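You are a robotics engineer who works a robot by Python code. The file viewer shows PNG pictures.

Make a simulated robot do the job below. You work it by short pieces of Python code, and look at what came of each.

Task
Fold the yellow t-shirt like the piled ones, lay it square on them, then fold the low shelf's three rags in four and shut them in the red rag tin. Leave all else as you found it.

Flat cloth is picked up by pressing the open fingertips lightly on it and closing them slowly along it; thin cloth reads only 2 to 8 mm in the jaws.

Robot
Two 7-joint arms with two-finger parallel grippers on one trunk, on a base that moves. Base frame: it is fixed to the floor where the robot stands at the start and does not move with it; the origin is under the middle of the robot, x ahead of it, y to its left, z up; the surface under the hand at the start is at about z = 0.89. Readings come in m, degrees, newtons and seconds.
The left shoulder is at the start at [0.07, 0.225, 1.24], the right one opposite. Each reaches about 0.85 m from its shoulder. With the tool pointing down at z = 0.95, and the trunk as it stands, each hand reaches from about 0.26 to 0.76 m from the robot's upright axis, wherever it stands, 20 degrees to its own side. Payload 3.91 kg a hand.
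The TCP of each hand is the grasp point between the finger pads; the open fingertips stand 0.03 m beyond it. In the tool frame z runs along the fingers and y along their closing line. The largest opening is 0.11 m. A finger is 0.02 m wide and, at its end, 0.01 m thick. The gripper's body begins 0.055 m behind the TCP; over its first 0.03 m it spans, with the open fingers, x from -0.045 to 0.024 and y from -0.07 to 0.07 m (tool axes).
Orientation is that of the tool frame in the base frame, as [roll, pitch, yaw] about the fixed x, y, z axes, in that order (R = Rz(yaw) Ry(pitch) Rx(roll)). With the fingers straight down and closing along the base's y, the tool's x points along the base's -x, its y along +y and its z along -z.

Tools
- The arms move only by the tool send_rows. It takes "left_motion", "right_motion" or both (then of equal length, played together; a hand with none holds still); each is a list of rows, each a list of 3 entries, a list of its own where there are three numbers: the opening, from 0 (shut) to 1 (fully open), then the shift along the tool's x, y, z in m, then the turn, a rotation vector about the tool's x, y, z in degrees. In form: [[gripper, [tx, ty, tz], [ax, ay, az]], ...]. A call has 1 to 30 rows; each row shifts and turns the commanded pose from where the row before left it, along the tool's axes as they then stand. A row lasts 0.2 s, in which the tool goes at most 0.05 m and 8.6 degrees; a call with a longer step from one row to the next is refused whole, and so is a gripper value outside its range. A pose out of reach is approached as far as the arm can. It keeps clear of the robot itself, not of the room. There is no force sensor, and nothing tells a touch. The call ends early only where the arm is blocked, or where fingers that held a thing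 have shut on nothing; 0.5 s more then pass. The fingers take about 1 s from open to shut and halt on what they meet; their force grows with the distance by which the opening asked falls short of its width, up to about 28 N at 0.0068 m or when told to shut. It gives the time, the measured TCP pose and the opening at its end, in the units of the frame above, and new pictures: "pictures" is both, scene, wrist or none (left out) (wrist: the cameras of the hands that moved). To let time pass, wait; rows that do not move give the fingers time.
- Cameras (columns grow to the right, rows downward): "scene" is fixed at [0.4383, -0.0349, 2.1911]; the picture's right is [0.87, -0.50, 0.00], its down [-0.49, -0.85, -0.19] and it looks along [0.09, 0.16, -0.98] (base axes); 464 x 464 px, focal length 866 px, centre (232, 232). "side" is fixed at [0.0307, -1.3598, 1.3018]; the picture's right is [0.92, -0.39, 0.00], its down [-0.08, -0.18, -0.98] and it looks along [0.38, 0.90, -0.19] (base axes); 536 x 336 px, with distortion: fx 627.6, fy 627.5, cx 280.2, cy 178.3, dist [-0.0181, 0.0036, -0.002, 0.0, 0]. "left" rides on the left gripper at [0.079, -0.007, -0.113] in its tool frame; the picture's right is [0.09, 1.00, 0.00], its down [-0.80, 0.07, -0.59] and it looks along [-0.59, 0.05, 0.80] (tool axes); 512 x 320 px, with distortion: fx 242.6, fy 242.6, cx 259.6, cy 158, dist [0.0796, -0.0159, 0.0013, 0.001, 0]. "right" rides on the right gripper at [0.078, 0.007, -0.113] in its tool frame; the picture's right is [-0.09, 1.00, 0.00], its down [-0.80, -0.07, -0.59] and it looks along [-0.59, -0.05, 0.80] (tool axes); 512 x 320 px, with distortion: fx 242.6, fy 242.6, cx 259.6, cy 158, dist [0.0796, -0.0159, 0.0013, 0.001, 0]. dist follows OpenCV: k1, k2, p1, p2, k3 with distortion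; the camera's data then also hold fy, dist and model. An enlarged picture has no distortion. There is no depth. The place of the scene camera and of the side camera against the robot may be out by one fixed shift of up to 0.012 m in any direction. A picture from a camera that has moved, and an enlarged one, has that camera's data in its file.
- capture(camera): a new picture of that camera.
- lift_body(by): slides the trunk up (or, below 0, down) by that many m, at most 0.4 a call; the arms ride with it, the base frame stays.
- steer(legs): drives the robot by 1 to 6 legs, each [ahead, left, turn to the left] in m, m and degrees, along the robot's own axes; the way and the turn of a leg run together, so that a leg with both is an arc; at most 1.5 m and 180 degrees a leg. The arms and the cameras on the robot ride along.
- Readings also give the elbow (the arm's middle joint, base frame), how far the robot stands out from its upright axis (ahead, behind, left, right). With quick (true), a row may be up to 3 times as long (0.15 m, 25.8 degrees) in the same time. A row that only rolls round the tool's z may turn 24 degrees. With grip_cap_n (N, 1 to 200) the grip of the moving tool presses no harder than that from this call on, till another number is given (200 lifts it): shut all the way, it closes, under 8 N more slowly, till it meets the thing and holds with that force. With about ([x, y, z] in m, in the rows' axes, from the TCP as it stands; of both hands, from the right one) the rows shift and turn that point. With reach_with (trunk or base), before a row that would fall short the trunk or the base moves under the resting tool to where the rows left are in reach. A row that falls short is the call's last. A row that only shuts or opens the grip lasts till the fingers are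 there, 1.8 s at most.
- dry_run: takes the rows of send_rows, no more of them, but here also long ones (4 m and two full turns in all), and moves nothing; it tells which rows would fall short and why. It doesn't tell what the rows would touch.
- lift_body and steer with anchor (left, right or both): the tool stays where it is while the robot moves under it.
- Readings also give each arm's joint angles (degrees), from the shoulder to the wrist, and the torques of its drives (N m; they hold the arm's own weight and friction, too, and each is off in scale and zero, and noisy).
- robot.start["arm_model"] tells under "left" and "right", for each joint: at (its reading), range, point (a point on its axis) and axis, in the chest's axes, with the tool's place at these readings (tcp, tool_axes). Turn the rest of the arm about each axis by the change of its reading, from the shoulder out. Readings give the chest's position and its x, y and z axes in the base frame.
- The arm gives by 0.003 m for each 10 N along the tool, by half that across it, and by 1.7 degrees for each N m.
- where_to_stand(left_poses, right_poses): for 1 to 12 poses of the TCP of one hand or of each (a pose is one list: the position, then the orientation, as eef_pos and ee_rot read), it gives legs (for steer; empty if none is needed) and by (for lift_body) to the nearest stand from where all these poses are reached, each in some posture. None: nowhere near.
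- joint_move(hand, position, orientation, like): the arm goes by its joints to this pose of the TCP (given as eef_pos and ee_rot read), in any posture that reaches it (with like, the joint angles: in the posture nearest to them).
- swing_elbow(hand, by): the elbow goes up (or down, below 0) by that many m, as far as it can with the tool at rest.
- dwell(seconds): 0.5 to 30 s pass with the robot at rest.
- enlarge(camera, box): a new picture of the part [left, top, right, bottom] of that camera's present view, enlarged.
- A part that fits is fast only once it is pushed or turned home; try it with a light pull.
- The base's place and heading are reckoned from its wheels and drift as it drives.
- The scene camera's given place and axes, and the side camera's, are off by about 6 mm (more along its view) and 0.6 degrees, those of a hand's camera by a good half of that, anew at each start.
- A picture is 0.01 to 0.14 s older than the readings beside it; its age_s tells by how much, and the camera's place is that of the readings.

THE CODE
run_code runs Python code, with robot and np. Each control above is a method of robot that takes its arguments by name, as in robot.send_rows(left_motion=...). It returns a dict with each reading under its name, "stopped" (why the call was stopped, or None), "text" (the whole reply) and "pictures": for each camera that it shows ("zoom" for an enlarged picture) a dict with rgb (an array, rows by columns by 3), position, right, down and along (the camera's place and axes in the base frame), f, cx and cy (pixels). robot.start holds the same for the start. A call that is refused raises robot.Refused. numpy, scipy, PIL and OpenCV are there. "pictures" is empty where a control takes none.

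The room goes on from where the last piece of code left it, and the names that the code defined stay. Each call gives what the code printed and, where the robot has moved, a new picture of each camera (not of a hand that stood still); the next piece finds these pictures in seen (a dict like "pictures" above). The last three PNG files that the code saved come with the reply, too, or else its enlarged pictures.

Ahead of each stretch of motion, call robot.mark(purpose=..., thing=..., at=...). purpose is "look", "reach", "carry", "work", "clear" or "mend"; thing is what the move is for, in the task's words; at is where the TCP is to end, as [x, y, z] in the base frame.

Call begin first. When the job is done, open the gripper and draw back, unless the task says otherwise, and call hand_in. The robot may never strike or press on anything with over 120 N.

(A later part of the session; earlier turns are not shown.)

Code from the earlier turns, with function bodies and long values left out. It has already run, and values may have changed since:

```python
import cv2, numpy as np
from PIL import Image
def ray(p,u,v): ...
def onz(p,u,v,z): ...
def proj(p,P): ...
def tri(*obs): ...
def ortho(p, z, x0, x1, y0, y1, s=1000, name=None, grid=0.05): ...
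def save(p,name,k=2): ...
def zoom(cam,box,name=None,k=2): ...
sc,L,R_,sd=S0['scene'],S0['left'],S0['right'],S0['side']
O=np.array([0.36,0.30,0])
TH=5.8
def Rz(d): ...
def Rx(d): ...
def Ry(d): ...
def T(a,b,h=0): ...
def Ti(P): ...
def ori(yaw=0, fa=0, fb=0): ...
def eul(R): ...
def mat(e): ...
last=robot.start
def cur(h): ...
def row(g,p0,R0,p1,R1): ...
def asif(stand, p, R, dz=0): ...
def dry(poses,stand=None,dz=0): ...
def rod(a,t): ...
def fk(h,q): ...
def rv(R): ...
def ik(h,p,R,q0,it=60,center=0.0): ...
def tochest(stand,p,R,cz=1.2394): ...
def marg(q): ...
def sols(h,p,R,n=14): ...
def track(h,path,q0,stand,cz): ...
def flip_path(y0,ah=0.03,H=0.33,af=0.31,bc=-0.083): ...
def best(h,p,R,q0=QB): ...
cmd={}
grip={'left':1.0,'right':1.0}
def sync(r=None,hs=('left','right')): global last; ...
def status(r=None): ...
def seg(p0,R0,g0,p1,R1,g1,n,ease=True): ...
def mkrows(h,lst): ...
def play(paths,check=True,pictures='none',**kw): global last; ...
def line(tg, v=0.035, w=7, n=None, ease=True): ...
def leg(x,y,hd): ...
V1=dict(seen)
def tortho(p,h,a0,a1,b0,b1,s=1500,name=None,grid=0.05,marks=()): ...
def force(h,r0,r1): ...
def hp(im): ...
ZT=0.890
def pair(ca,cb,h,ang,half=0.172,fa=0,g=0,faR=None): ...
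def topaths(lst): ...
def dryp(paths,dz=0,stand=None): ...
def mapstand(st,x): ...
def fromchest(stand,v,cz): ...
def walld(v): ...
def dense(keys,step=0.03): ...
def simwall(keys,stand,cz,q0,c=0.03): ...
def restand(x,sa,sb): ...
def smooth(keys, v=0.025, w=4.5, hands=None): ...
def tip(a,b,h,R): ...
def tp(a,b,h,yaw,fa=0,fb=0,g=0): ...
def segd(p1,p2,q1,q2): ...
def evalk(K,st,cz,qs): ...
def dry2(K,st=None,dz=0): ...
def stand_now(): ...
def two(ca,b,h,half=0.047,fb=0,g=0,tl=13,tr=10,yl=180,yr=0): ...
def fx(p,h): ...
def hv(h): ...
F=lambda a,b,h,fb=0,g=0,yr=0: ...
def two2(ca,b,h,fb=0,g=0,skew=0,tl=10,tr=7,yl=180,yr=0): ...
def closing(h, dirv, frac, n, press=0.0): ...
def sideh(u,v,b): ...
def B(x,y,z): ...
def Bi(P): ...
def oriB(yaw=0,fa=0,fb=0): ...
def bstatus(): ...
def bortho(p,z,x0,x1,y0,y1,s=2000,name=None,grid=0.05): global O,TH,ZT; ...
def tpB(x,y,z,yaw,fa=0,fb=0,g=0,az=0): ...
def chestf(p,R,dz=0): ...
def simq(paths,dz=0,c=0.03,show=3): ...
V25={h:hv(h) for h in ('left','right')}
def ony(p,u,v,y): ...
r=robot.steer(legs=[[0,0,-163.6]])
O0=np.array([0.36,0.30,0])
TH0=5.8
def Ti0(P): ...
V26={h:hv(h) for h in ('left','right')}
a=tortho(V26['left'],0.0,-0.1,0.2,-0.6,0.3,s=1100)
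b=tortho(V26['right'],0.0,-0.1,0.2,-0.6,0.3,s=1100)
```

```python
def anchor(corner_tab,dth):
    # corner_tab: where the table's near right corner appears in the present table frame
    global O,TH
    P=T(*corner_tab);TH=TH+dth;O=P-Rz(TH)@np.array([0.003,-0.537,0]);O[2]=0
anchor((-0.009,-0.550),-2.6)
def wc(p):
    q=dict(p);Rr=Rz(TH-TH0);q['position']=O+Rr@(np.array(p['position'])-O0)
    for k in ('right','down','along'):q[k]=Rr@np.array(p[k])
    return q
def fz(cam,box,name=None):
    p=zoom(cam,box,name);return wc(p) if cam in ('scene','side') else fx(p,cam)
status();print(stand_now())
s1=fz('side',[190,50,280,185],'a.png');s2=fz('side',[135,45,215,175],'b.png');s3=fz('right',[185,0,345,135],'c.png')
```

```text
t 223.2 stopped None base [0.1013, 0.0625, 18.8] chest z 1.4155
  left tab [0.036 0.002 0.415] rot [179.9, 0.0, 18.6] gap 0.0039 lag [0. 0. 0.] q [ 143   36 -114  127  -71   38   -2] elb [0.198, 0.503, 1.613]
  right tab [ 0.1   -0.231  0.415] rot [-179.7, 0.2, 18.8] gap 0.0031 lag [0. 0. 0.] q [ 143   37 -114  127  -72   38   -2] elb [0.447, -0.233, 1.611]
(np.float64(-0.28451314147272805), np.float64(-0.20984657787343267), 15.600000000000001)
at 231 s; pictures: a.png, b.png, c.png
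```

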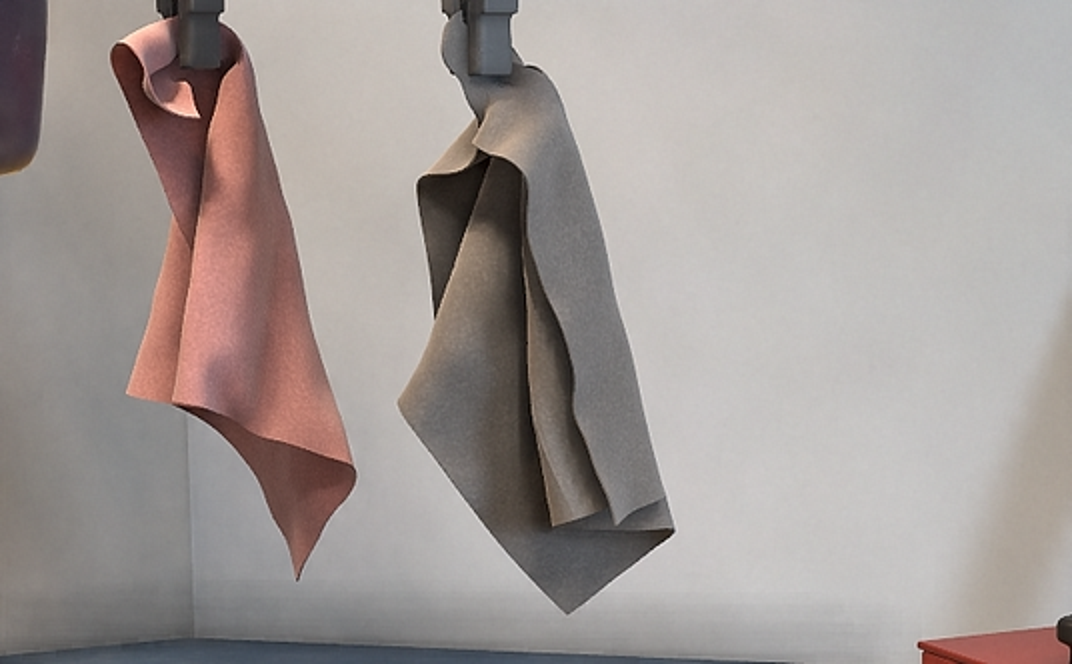

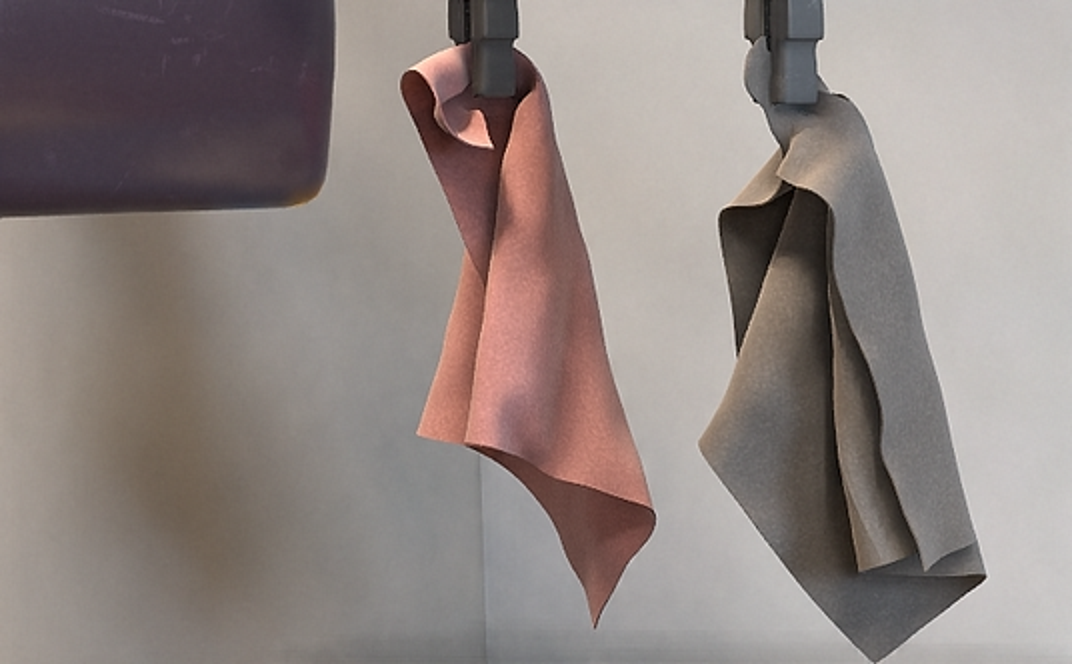

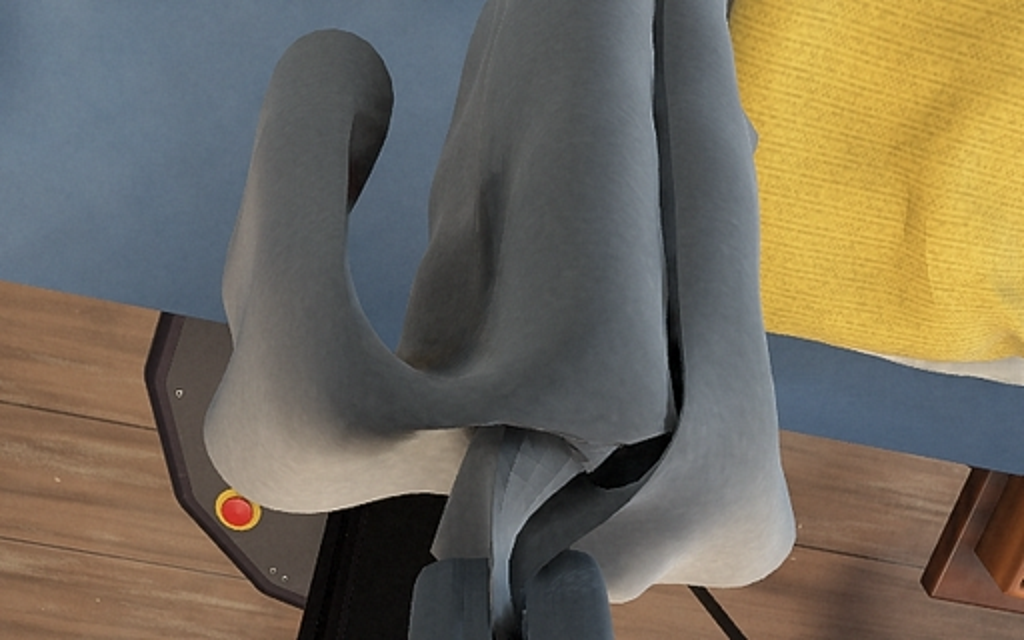

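```python
def simw(paths,dz=0,c=0.03):
    C=np.array(last['chest axes']).T;c0=np.array(last['chest position'])+[0,0,dz]
    for h,l in paths.items():
        q=np.array(last[h+'_joint angles']);o=[]
        for p,R,g in l:
            q,e,pts=ik(h,*chestf(p,R,dz),q,it=10,center=c)
            cam=Ti(p+R@np.array([.095,0,-.13]))
            o.append((e,marg(q),walld(Ti(c0+C@pts[3])),min(walld(Ti(c0+C@pts[5])),walld(Ti(p-R[:,2]*.06))),walld(cam)))
        o=np.array(o);print(h,'err %.3f marg %d elbow-wall %.3f wrist-wall %.3f cam-wall %.3f'%(o[:,0].max(),o[:,1].min(),o[:,2].min(),o[:,3].min(),o[:,4].min()),q.round(0))
sync()
K=[{'left':tp(.05,.035,.35,150),'right':tp(.075,-.19,.36,150)},{'left':tp(.055,.065,.30,112),'right':tp(.07,-.16,.32,105)},
   {'left':tp(.10,.085,.19,112),'right':tp(.15,-.135,.21,105)},{'left':tp(.17,.115,.09,110),'right':tp(.25,-.11,.10,105)},{'left':tp(.235,.14,.015,105),'right':tp(.33,-.09,.015,105,10)}]
P=smooth(K,v=0.02,w=5);simw(P);print(dry2(K))
```

```text
left err 0.000 marg 13 elbow-wall 0.130 wrist-wall 0.123 cam-wall 0.176 [  81.   14. -130.   49.  -51.   19. -136.]
right err 0.000 marg 12 elbow-wall 0.521 wrist-wall 0.245 cam-wall 0.307 [  77.   -9. -134.   34.  -50.   15.   58.]
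every row is in reach
at 231 s; pictures: scene, side
```

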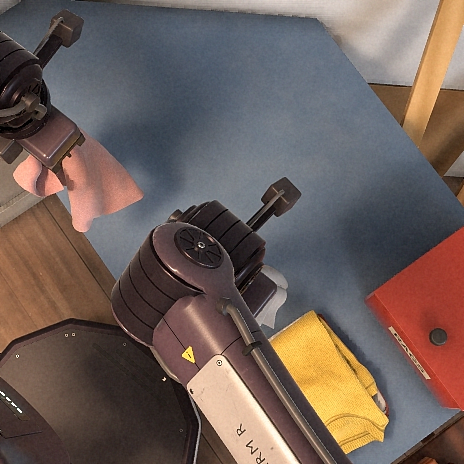

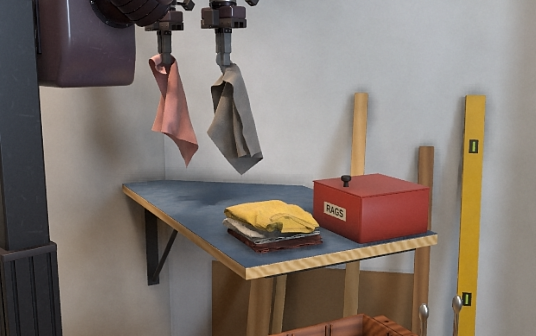

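```python
K[1]={'left':tp(.035,.075,.30,112),'right':tp(.06,-.16,.32,105)}
K[2]={'left':tp(.09,.10,.19,112),'right':tp(.15,-.135,.21,105)}
K[3]={'left':tp(.17,.128,.09,110),'right':tp(.25,-.11,.10,105)}
K[4]={'left':tp(.23,.147,.018,105),'right':tp(.33,-.09,.018,105,10)}
P=smooth(K,v=0.022,w=5);simw(P)
ok=play(P);status()
zoom('side',[130,130,330,255],'c.png')
```

```text
left err 0.000 marg 13 elbow-wall 0.116 wrist-wall 0.120 cam-wall 0.174 [  82.   16. -129.   51.  -51.   18. -137.]
right err 0.000 marg 12 elbow-wall 0.521 wrist-wall 0.245 cam-wall 0.307 [  78.   -9. -134.   35.  -50.   15.   59.]
t 240.9 stopped None base [0.1013, 0.0625, 18.8] chest z 1.4163
  left tab [0.23  0.147 0.048] rot [180.0, 0.0, -71.7] gap 0.0039 lag [-0.4 -0.2  0.1] q [  82   17 -127   53  -52   16 -137] elb [0.347, 0.461, 1.364]
  right tab [ 0.325 -0.089  0.048] rot [-170.2, -2.7, -71.9] gap 0.0031 lag [0.2 0.9 0.4] q [  77   -6 -127   38  -53    9   54] elb [0.501, 0.009, 1.34]
at 241 s; pictures: scene, right, left, side, c.png
```

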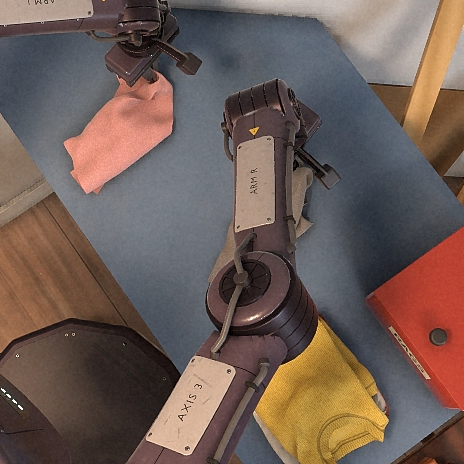

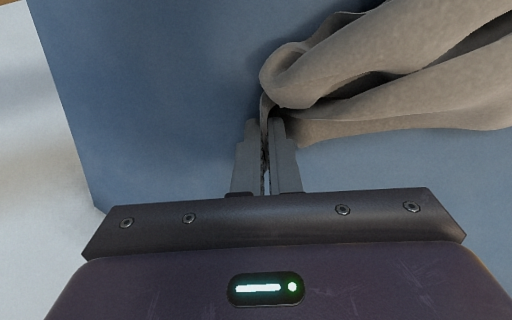

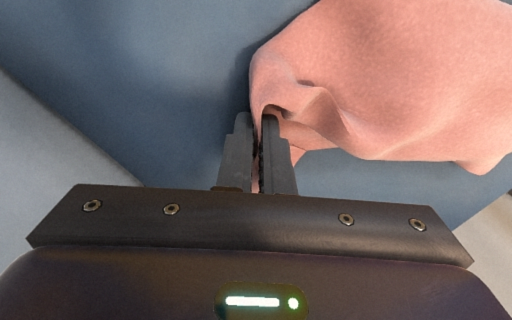

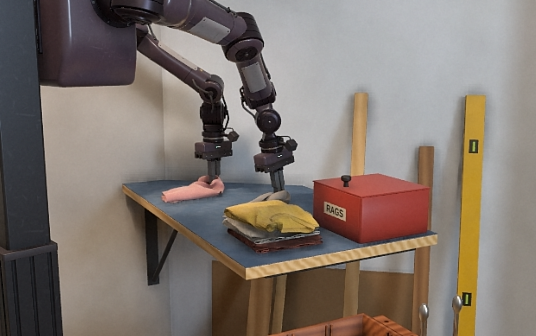

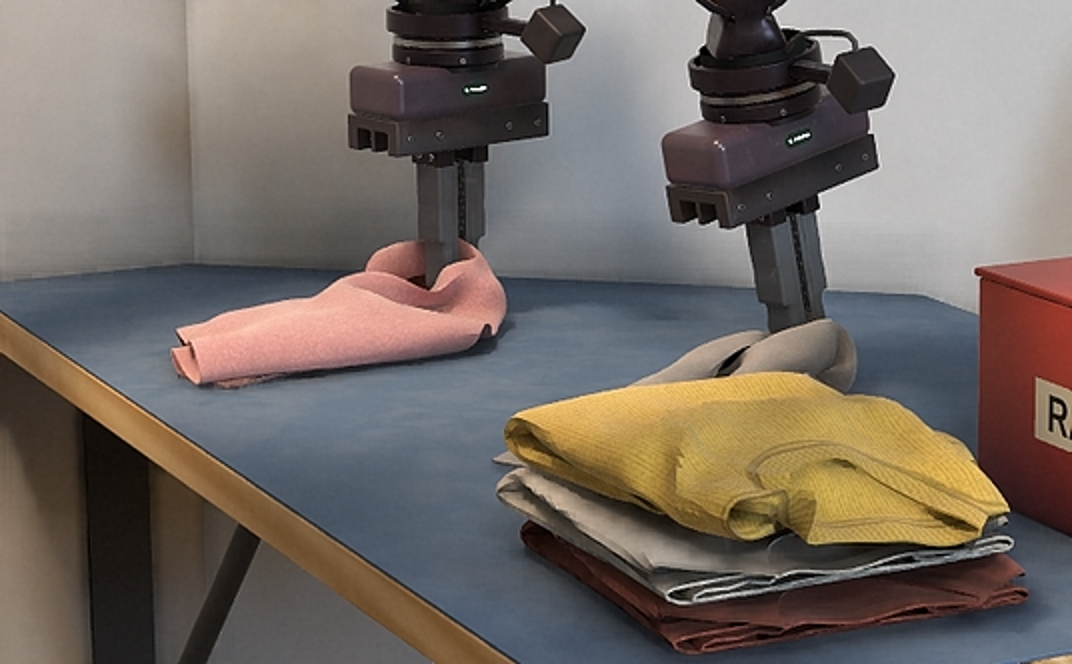

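```python
robot.mark(purpose='clear',thing='pink rag and grey rag',at=[float(x) for x in T(.16,.09,.18)])
A={'left':tp(.235,.148,.021,105,g=.4),'right':tp(.335,-.09,.021,105,10,g=.4)}
P0={h:seg(*cmd[h],0,*A[h],3,False) for h in cmd}
sv=(dict(cmd),dict(grip))
for h in A:cmd[h]=A[h][:2];grip[h]=.4
P1=smooth([{'left':tp(.23,.145,.08,105,g=.4),'right':tp(.33,-.10,.08,105,8,g=.4)},{'left':tp(.13,.075,.15,125,g=.35),'right':tp(.22,-.32,.16,105,0,g=.35)}],v=0.03,w=5)
cmd.update(sv[0]);grip.update(sv[1])
ok=play({h:P0[h]+P1[h] for h in P0});status()
zz=fz('scene',[150,120,350,320],'a.png')
tortho(zz,0.006,-0.02,0.40,-0.32,0.08,s=2000,name='b.png')
zoom('right',[130,10,400,180],'c.png')
```

```text
t 245.6 stopped None base [0.1013, 0.0625, 18.8] chest z 1.4164
  left tab [0.13  0.075 0.18 ] rot [-179.9, -0.1, -51.6] gap 0.0378 lag [-0.2  0.1  0. ] q [  97   37 -115  100  -69    2  -98] elb [0.284, 0.535, 1.439]
  right tab [ 0.221 -0.32   0.189] rot [180.0, -0.1, -71.9] gap 0.0382 lag [ 0.8  0.2 -0.6] q [ 104   49 -122  107  -67    2   56] elb [0.509, -0.266, 1.456]
at 246 s; pictures: scene, right, left, side, a.png, b.png, c.png
```

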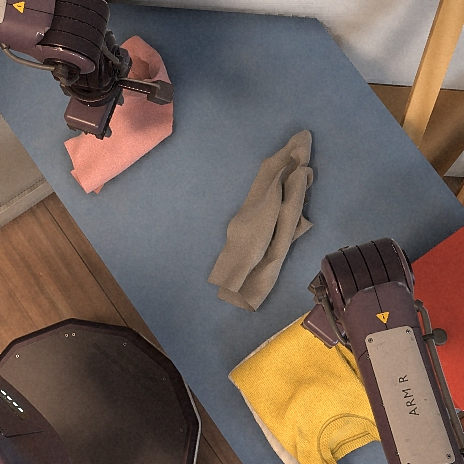

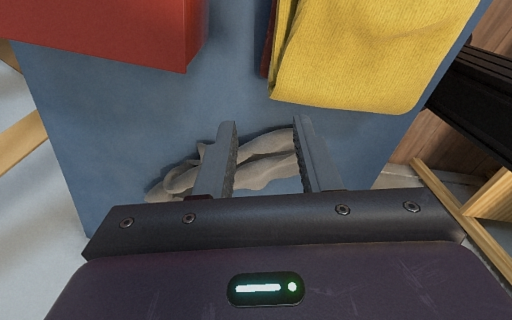

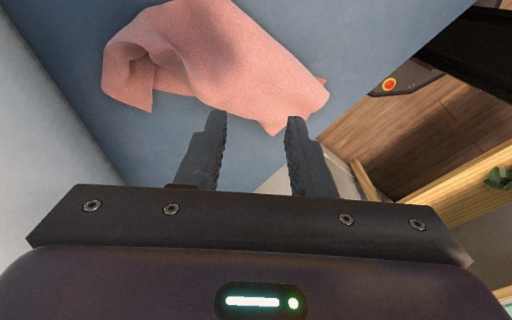

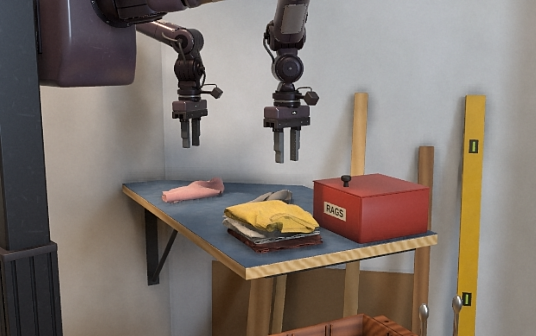

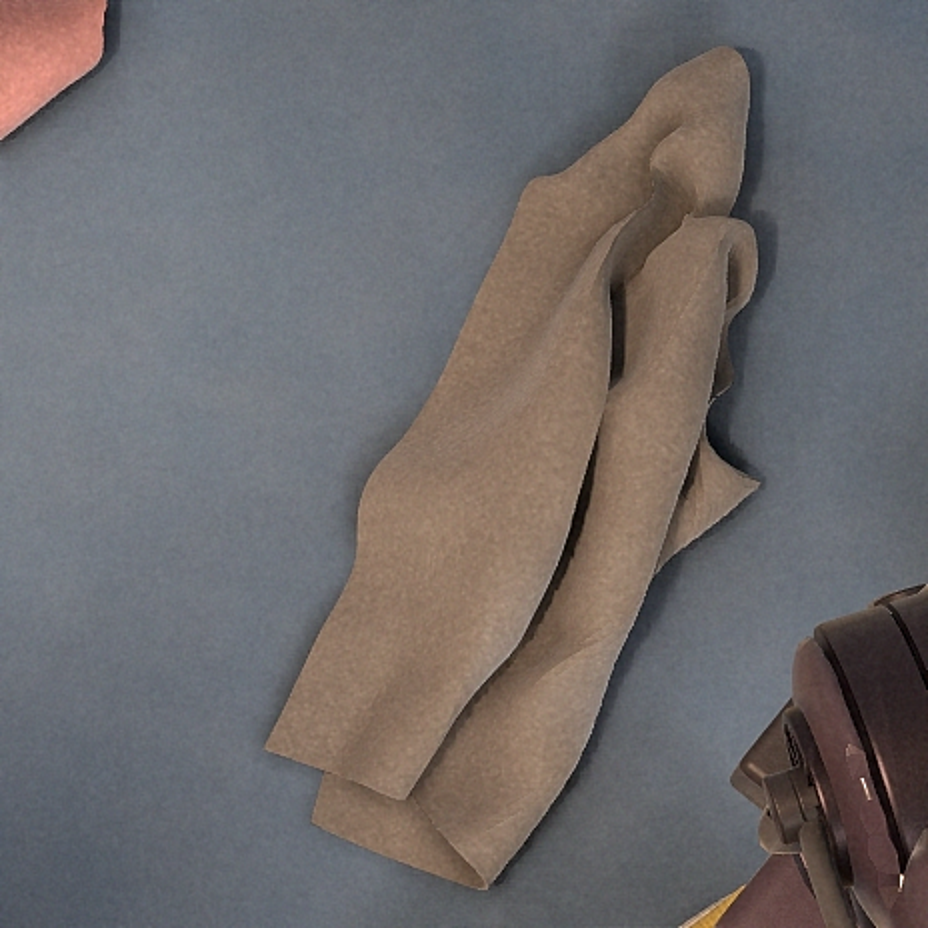

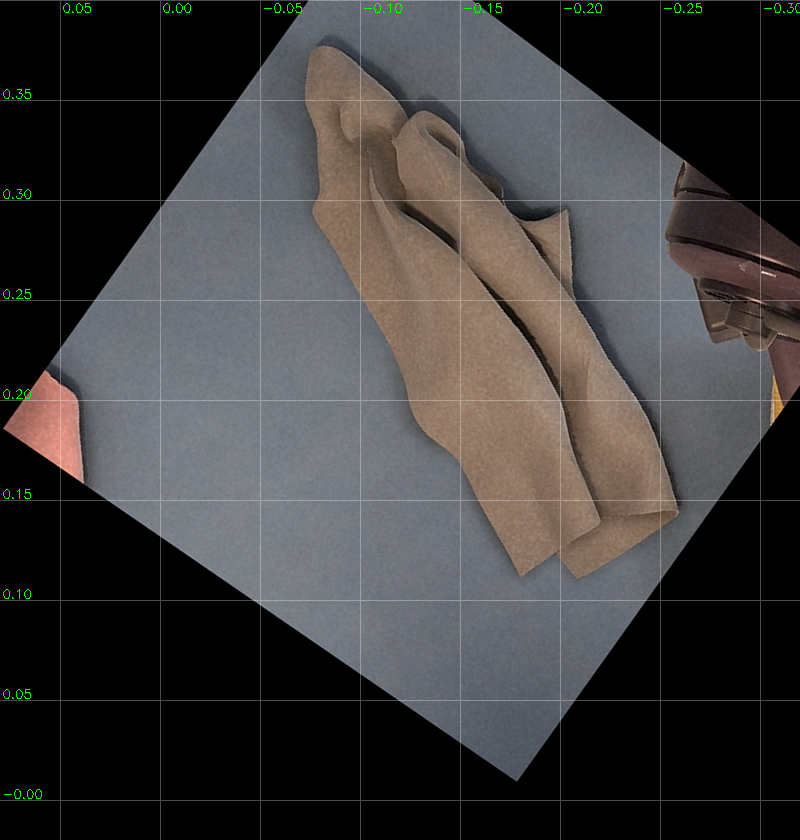

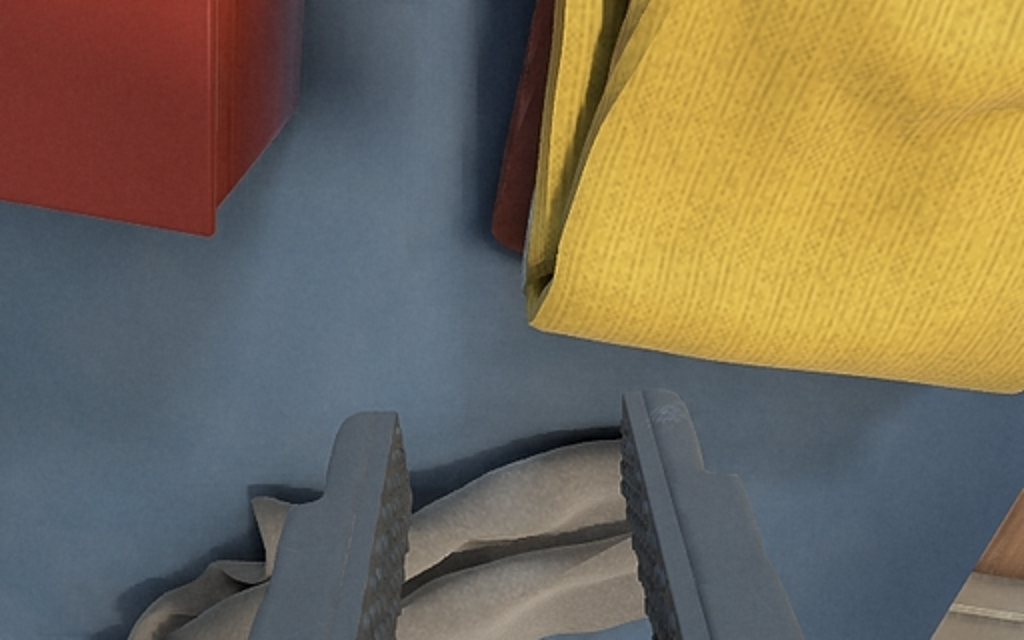

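```python
sync()
robot.mark(purpose='reach',thing='grey rag: first corner',at=[float(x) for x in T(.132,-.179,.03)])
K=[{'left':tp(.13,-.08,.12,122,g=.3),'right':tp(.20,-.38,.18,105,g=.3)},{'left':tp(.132,-.175,.06,121,g=.28),'right':tp(.19,-.42,.19,105,g=.28)}]
ok=play(smooth(K,v=0.03,w=5));status()
zl=fz('left',[130,0,390,170],'a.png')
tortho(zl,0.003,0.07,0.22,-0.28,-0.11,s=4500,name='b.png',grid=0.02)
```

```text
t 248.4 stopped None base [0.1013, 0.0625, 18.8] chest z 1.4184
  left tab [ 0.131 -0.175  0.09 ] rot [-179.9, 0.0, -55.8] gap 0.032 lag [-1.2 -0.3  0.3] q [  82   -5 -115   78  -65   -3  -81] elb [0.391, 0.351, 1.368]
  right tab [ 0.19 -0.42  0.22] rot [-180.0, 0.0, -71.8] gap 0.0324 lag [ 0.3  0.2 -0.1] q [ 112   71 -124  117  -75    0   45] elb [0.437, -0.356, 1.451]
at 248 s; pictures: scene, right, left, side, a.png, b.png
```

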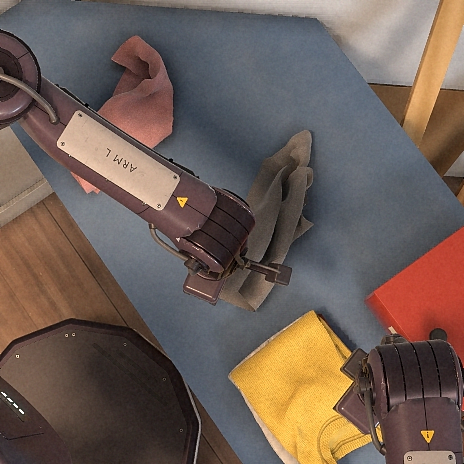

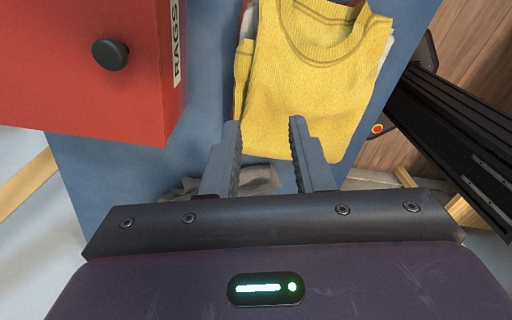

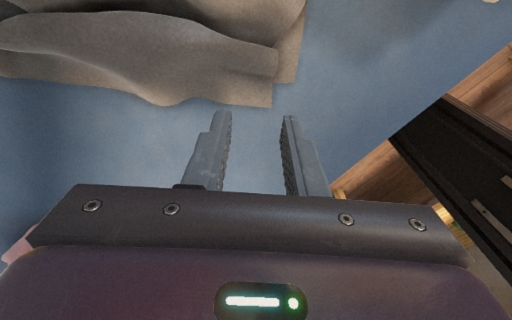

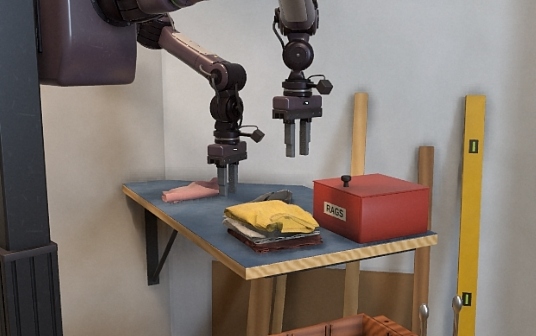

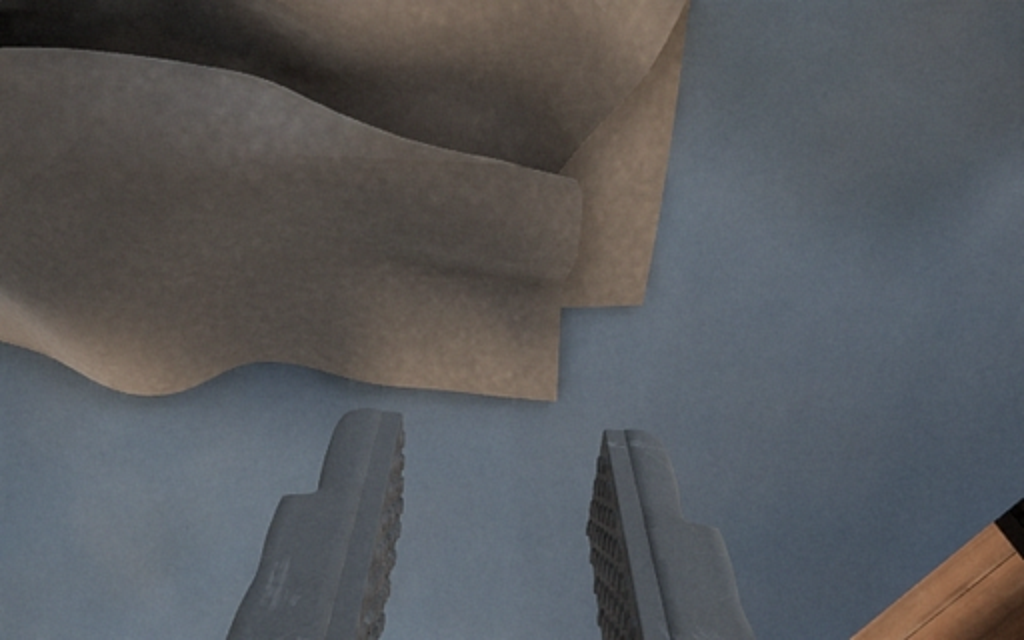

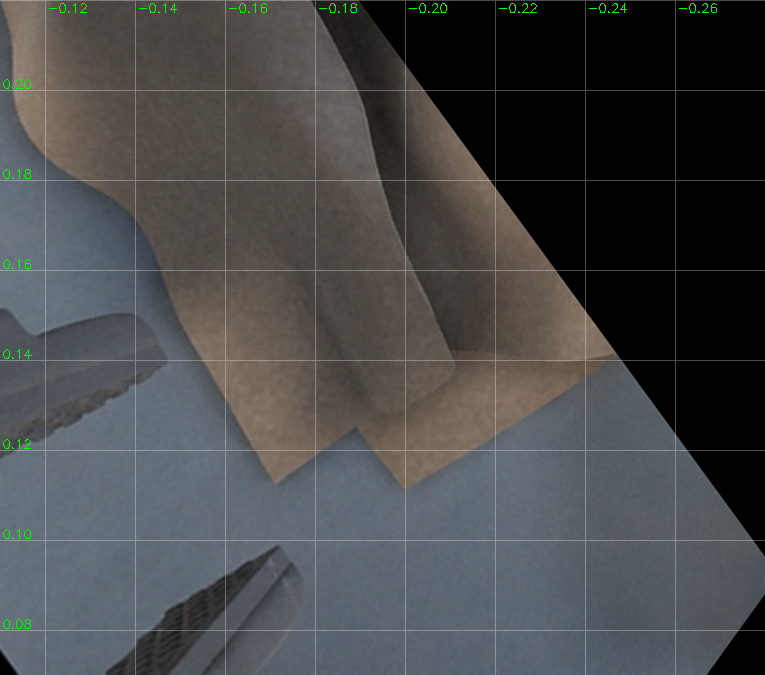

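```python
SOFF=np.array([0.0,0.009,0])
def wc(p):
    q=dict(p);Rr=Rz(TH-TH0);q['position']=O+Rr@(np.array(p['position'])-O0)+Rz(TH)@SOFF
    for k in ('right','down','along'):q[k]=Rr@np.array(p[k])
    return q
def u2(deg):return np.array([np.cos(np.radians(deg)),np.sin(np.radians(deg))])
def W(v):return Rz(TH)@np.array([v[0],v[1],0])
sync(hs=('left',))
ok=play(smooth([{'left':tp(.135,-.168,.02,121.5,g=.28)},{'left':tp(.135,-.168,-.001,121.5,g=.28)}],v=0.014));status()
ok=play({'left':closing('left',W(u2(31.5)),0.7,5,0.0003)},check=False);status()
zoom('left',[160,50,360,175],'b.png')
```

```text
t 250.2 stopped None base [0.1013, 0.0625, 18.8] chest z 1.4186
  left tab [ 0.137 -0.168  0.033] rot [-179.6, -0.1, -55.6] gap 0.0289 lag [1.5 0.1 4.4] q [  76   -7 -120   68  -59   -4  -86] elb [0.386, 0.337, 1.336]
  right tab [ 0.19 -0.42  0.22] rot [-180.0, 0.1, -71.9] gap 0.0324 lag [-0.2  0.  -0.3] q [ 112   71 -124  117  -75    0   45] elb [0.438, -0.355, 1.451]
t 256.3 stopped None base [0.1013, 0.0625, 18.8] chest z 1.4185
  left tab [ 0.143 -0.165  0.034] rot [179.7, -0.1, -55.5] gap 0.0062 lag [ 0.1 -1.2  4.9] q [  76   -7 -120   67  -59   -2  -87] elb [0.386, 0.337, 1.336]
  right tab [ 0.189 -0.42   0.22 ] rot [-179.9, 0.1, -71.9] gap 0.0324 lag [-0.8 -0.3  0.2] q [ 112   71 -124  117  -75    0   45] elb [0.438, -0.355, 1.451]
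at 256 s; pictures: scene, left, side, b.png
```

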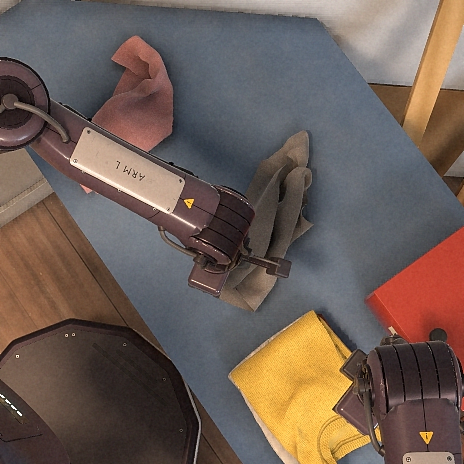

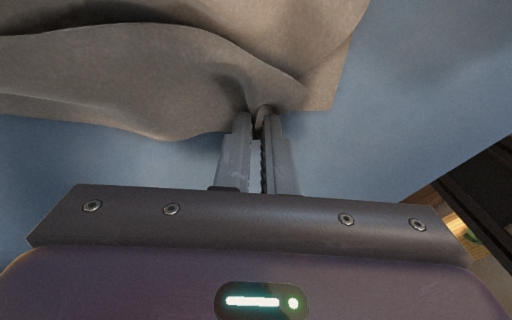

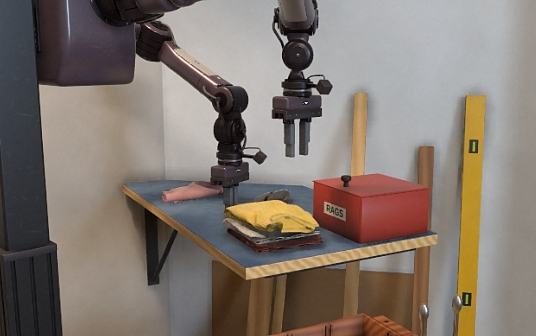

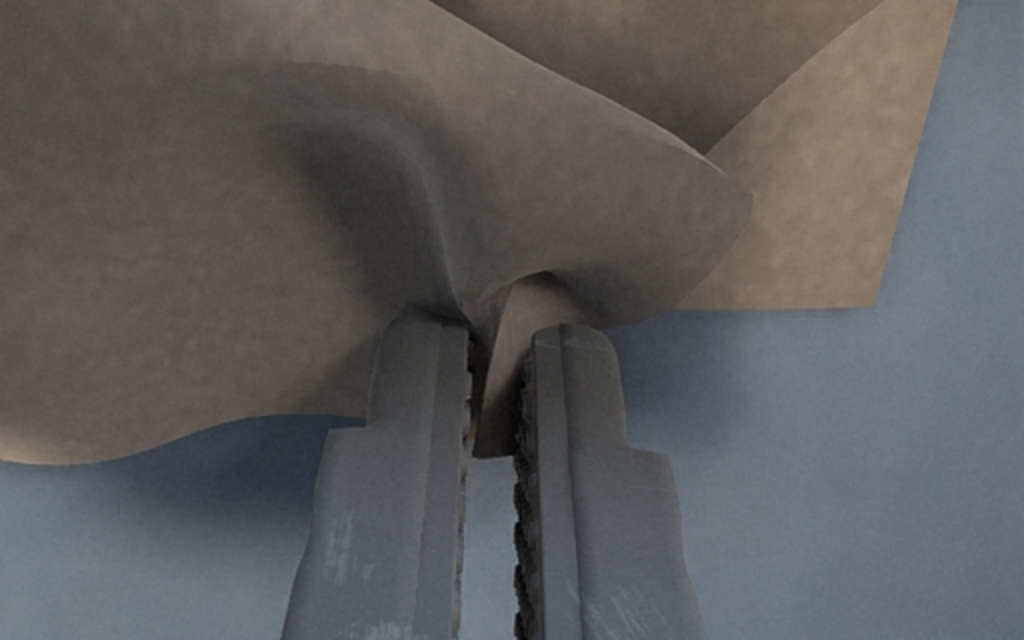

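```python
robot.mark(purpose='work',thing='grey rag: spread it out',at=[float(x) for x in T(.085,0.0,.08)])
K=[{'left':tp(.13,-.145,.03,120)},{'left':tp(.10,-.07,.05,114)},{'left':tp(.085,-.005,.05,108)}]
ok=play(smooth(K,v=0.018));status()
zz=fz('scene',[120,110,350,340],'a.png')
tortho(zz,0.006,-0.02,0.40,-0.32,0.12,s=2000,name='b.png')
```

```text
t 259.2 stopped None base [0.1013, 0.0625, 18.8] chest z 1.4184
  left tab [ 0.086 -0.005  0.08 ] rot [179.9, 0.0, -69.1] gap 0.0023 lag [ 0.9  0.4 -0.1] q [  88   24 -124  100  -55   -8 -103] elb [0.332, 0.488, 1.398]
  right tab [ 0.19 -0.42  0.22] rot [-180.0, 0.1, -71.9] gap 0.0324 lag [ 0.1 -0.3 -0.2] q [ 112   71 -124  117  -75    0   44] elb [0.437, -0.357, 1.451]
at 259 s; pictures: scene, left, side, a.png, b.png
```

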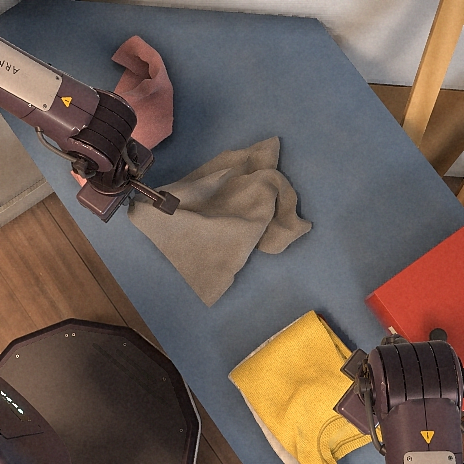

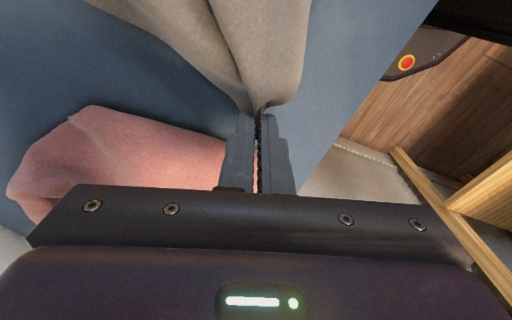

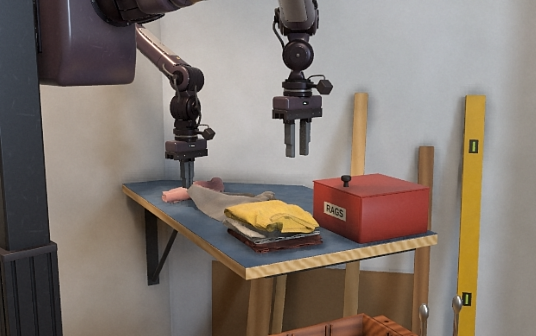

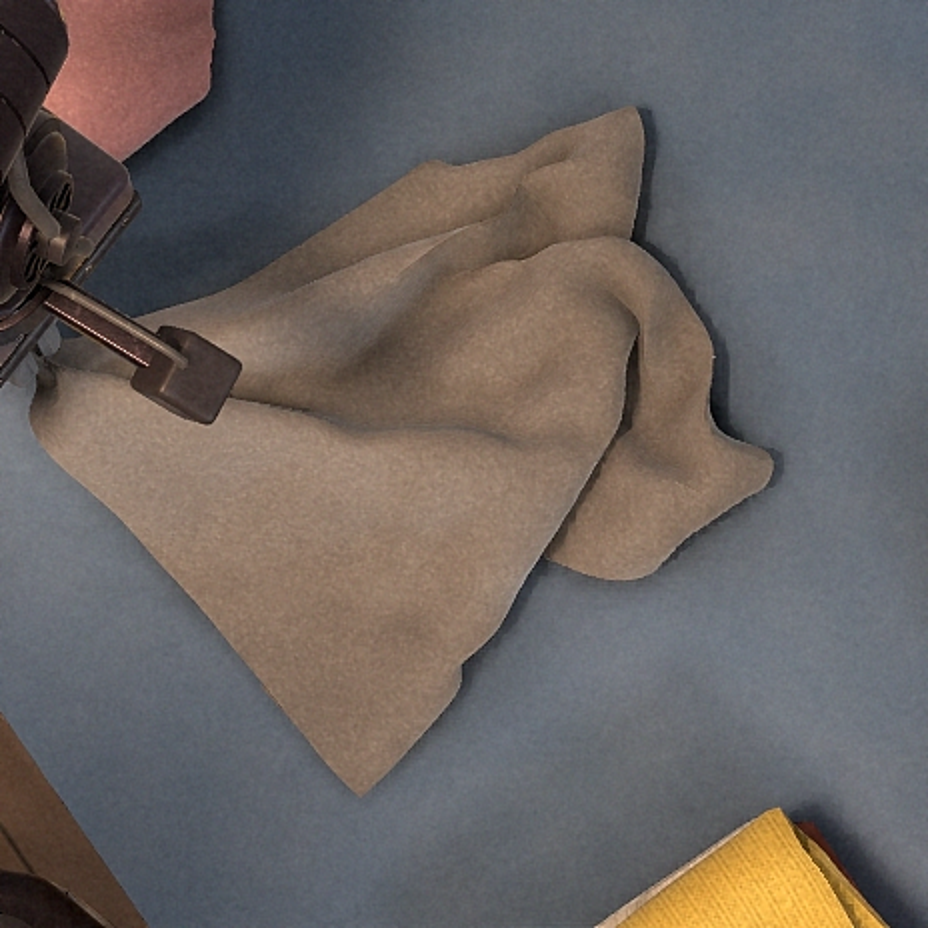

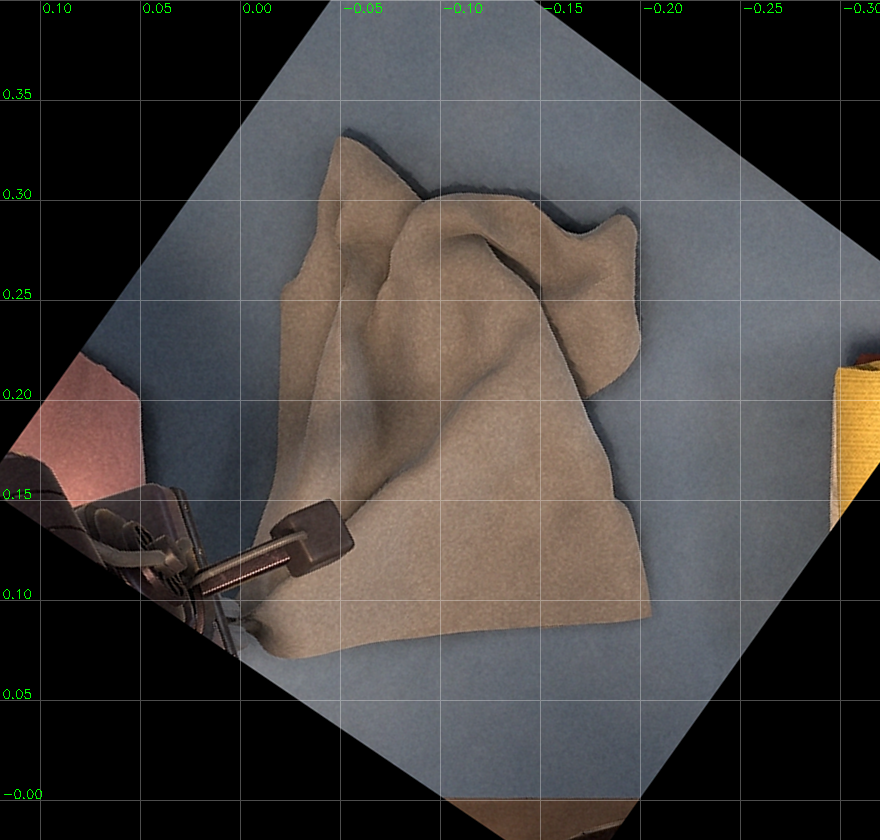

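```python
sync(hs=('right',))
robot.mark(purpose='reach',thing='grey rag: second corner',at=[float(x) for x in T(.111,-.1915,.03)])
K=[{'right':tp(.135,-.25,.13,100,g=.28)},{'right':tp(.112,-.194,.05,96,g=.28)},{'right':tp(.111,-.1915,.0008,96,g=.28)}]
ok=play(smooth(K,v=0.024));status()
zoom('right',[160,50,360,175],'b.png')
```

```text
t 263.4 stopped None base [0.1013, 0.0625, 18.8] chest z 1.4158
  left tab [ 0.085 -0.004  0.08 ] rot [179.9, -0.1, -69.1] gap 0.0023 lag [ 0.3  1.1 -0.5] q [  88   24 -124  100  -56   -7 -103] elb [0.331, 0.489, 1.397]
  right tab [ 0.11  -0.191  0.032] rot [-179.8, 0.0, -80.4] gap 0.03 lag [-1.2  0.7  1.5] q [  80   21 -124   97  -54  -14   84] elb [0.539, -0.125, 1.356]
at 263 s; pictures: scene, right, side, b.png
```

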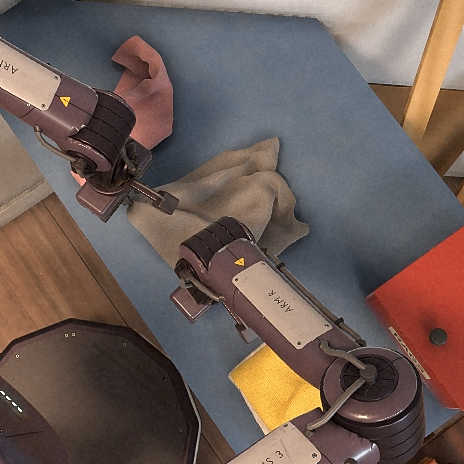

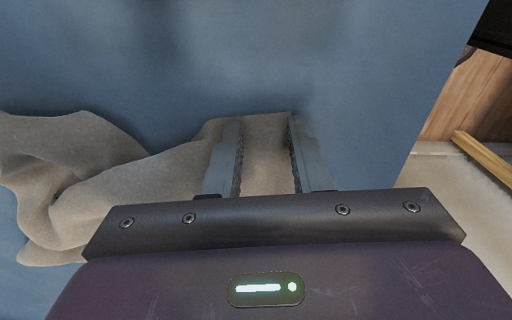

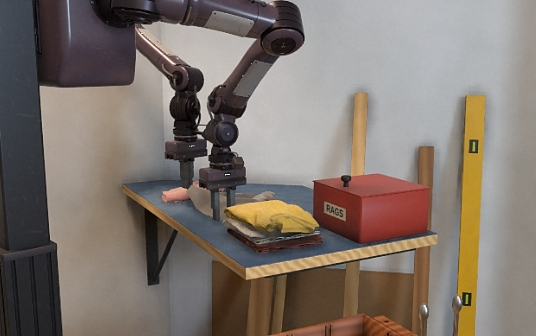

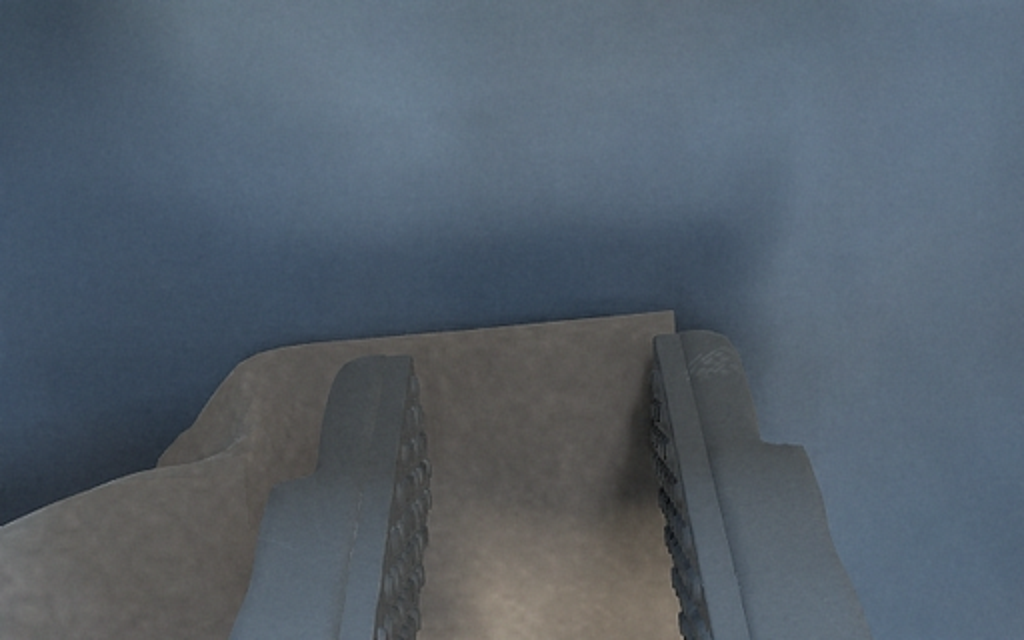

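```python
ok=play({'right':closing('right',W(u2(6)),0.7,5,0.0005)},check=False);status()
def pr(a,bc,h,half,fa=0,g=0,yaw=90,da=0):
    return {'left':tp(a+da,bc+half,h,yaw,fa,0,g),'right':tp(a-da,bc-half,h,yaw,fa,0,g)}
if last['right_finger_gap']>0.0012:
    hf=0.097
    K=[{'left':tp(.10,-.003,.075,102),'right':tp(.122,-.194,.055,94)},pr(.12,-.10,.18,hf,yaw=93),pr(.085,-.10,.315,hf)]
    P=smooth(K,v=0.022);simw(P);ok=play(P);status()
    zoom('side',[120,50,330,230],'c.png')
```

```text
t 264.8 stopped None base [0.1013, 0.0625, 18.8] chest z 1.4158
  left tab [ 0.085 -0.004  0.08 ] rot [179.9, -0.1, -69.1] gap 0.0023 lag [ 0.1  1.1 -0.4] q [  88   24 -124  100  -56   -7 -103] elb [0.331, 0.489, 1.397]
  right tab [ 0.118 -0.19   0.033] rot [179.7, 0.1, -80.3] gap 0.0066 lag [-1.8  1.   2.2] q [  80   21 -124   95  -54  -12   82] elb [0.539, -0.125, 1.357]
left err 0.000 marg 12 elbow-wall 0.161 wrist-wall 0.306 cam-wall 0.373 [ 126.   31. -114.  117.  -72.   25. -112.]
right err 0.000 marg 10 elbow-wall 0.610 wrist-wall 0.449 cam-wall 0.514 [ 125.   31. -108.  127.  -73.   24.  110.]
t 268.7 stopped None base [0.1013, 0.0625, 18.8] chest z 1.4156
  left tab [ 0.086 -0.002  0.345] rot [-180.0, -0.1, -87.1] gap 0.0023 lag [ 0.8  0.9 -0.2] q [ 127   30 -115  118  -70   25 -111] elb [0.262, 0.498, 1.571]
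  right tab [ 0.084 -0.197  0.345] rot [-179.9, 0.1, -86.4] gap 0.0062 lag [-0.8  0.3 -0.1] q [ 128   31 -110  128  -70   25  111] elb [0.493, -0.187, 1.574]
at 269 s; pictures: scene, right, left, side, c.png
```

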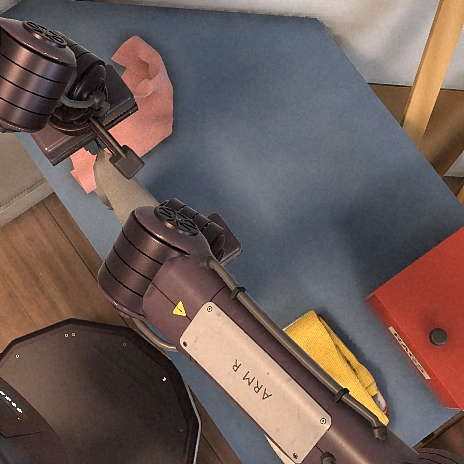

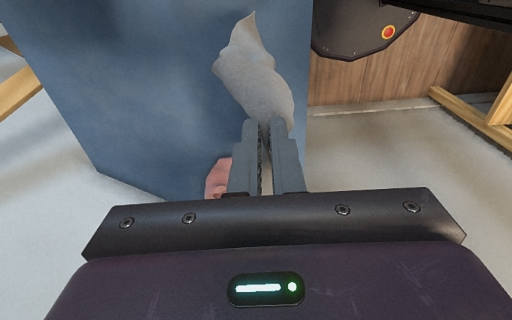

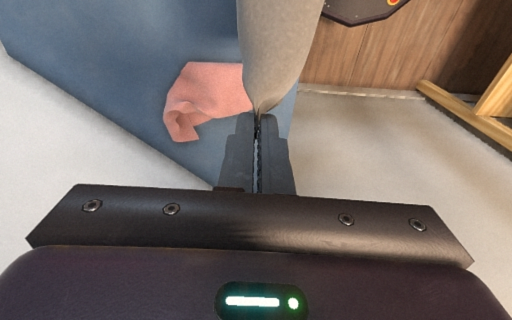

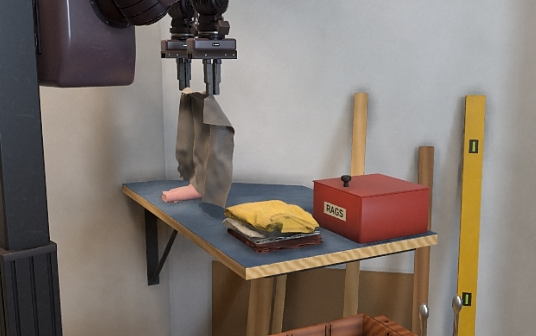

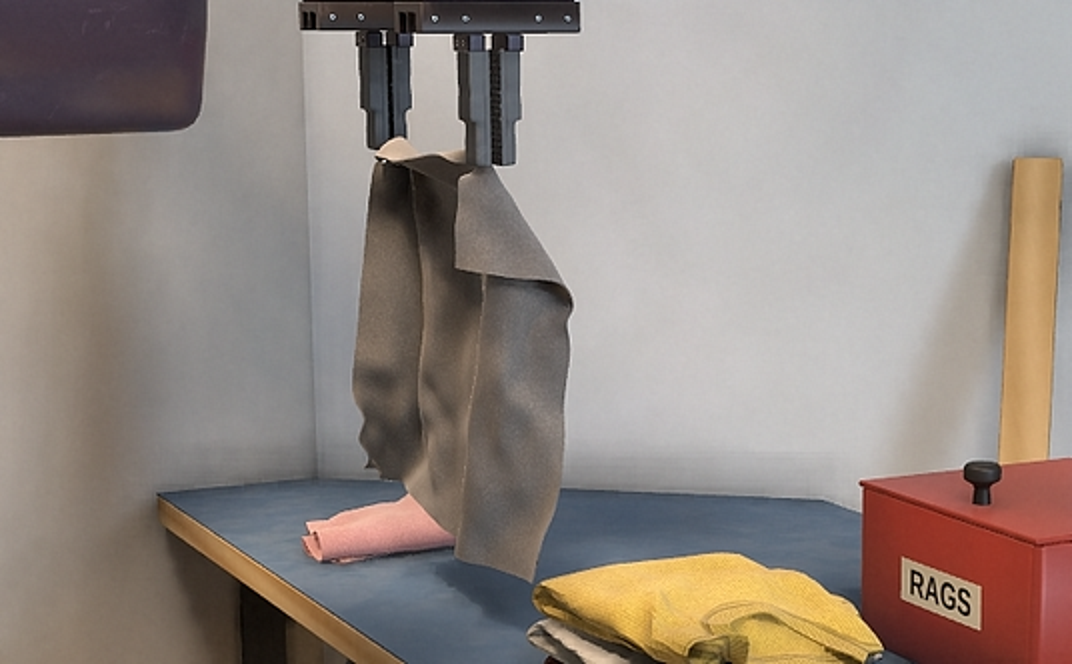

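```python
K=[pr(.05,-.092,.30,hf),pr(.065,-.092,.262,hf),pr(.16,-.092,.165,hf,3),pr(.27,-.092,.06,hf,8),pr(.32,-.092,.014,hf,10)]
P=smooth(K,v=0.02);simw(P);ok=play(P);status()
zoom('side',[130,130,330,255],'c.png')
```

```text
left err 0.000 marg 14 elbow-wall 0.148 wrist-wall 0.180 cam-wall 0.260 [  76.   -7. -131.   30.  -46.   18. -142.]
right err 0.000 marg 12 elbow-wall 0.576 wrist-wall 0.327 cam-wall 0.407 [  83.   13. -128.   62.  -48.    1.   72.]
t 278.1 stopped None base [0.1013, 0.0625, 18.8] chest z 1.4158
  left tab [0.315 0.004 0.043] rot [-170.3, -0.2, -86.9] gap 0.0023 lag [ 0.4 -1.5 -0.4] q [  77   -6 -130   33  -46   17 -141] elb [0.385, 0.346, 1.335]
  right tab [ 0.314 -0.188  0.043] rot [-170.1, 0.0, -86.5] gap 0.0062 lag [-0.5  1.  -0.1] q [  82   15 -124   64  -50   -2   69] elb [0.538, -0.094, 1.362]
at 278 s; pictures: scene, right, left, side, c.png
```

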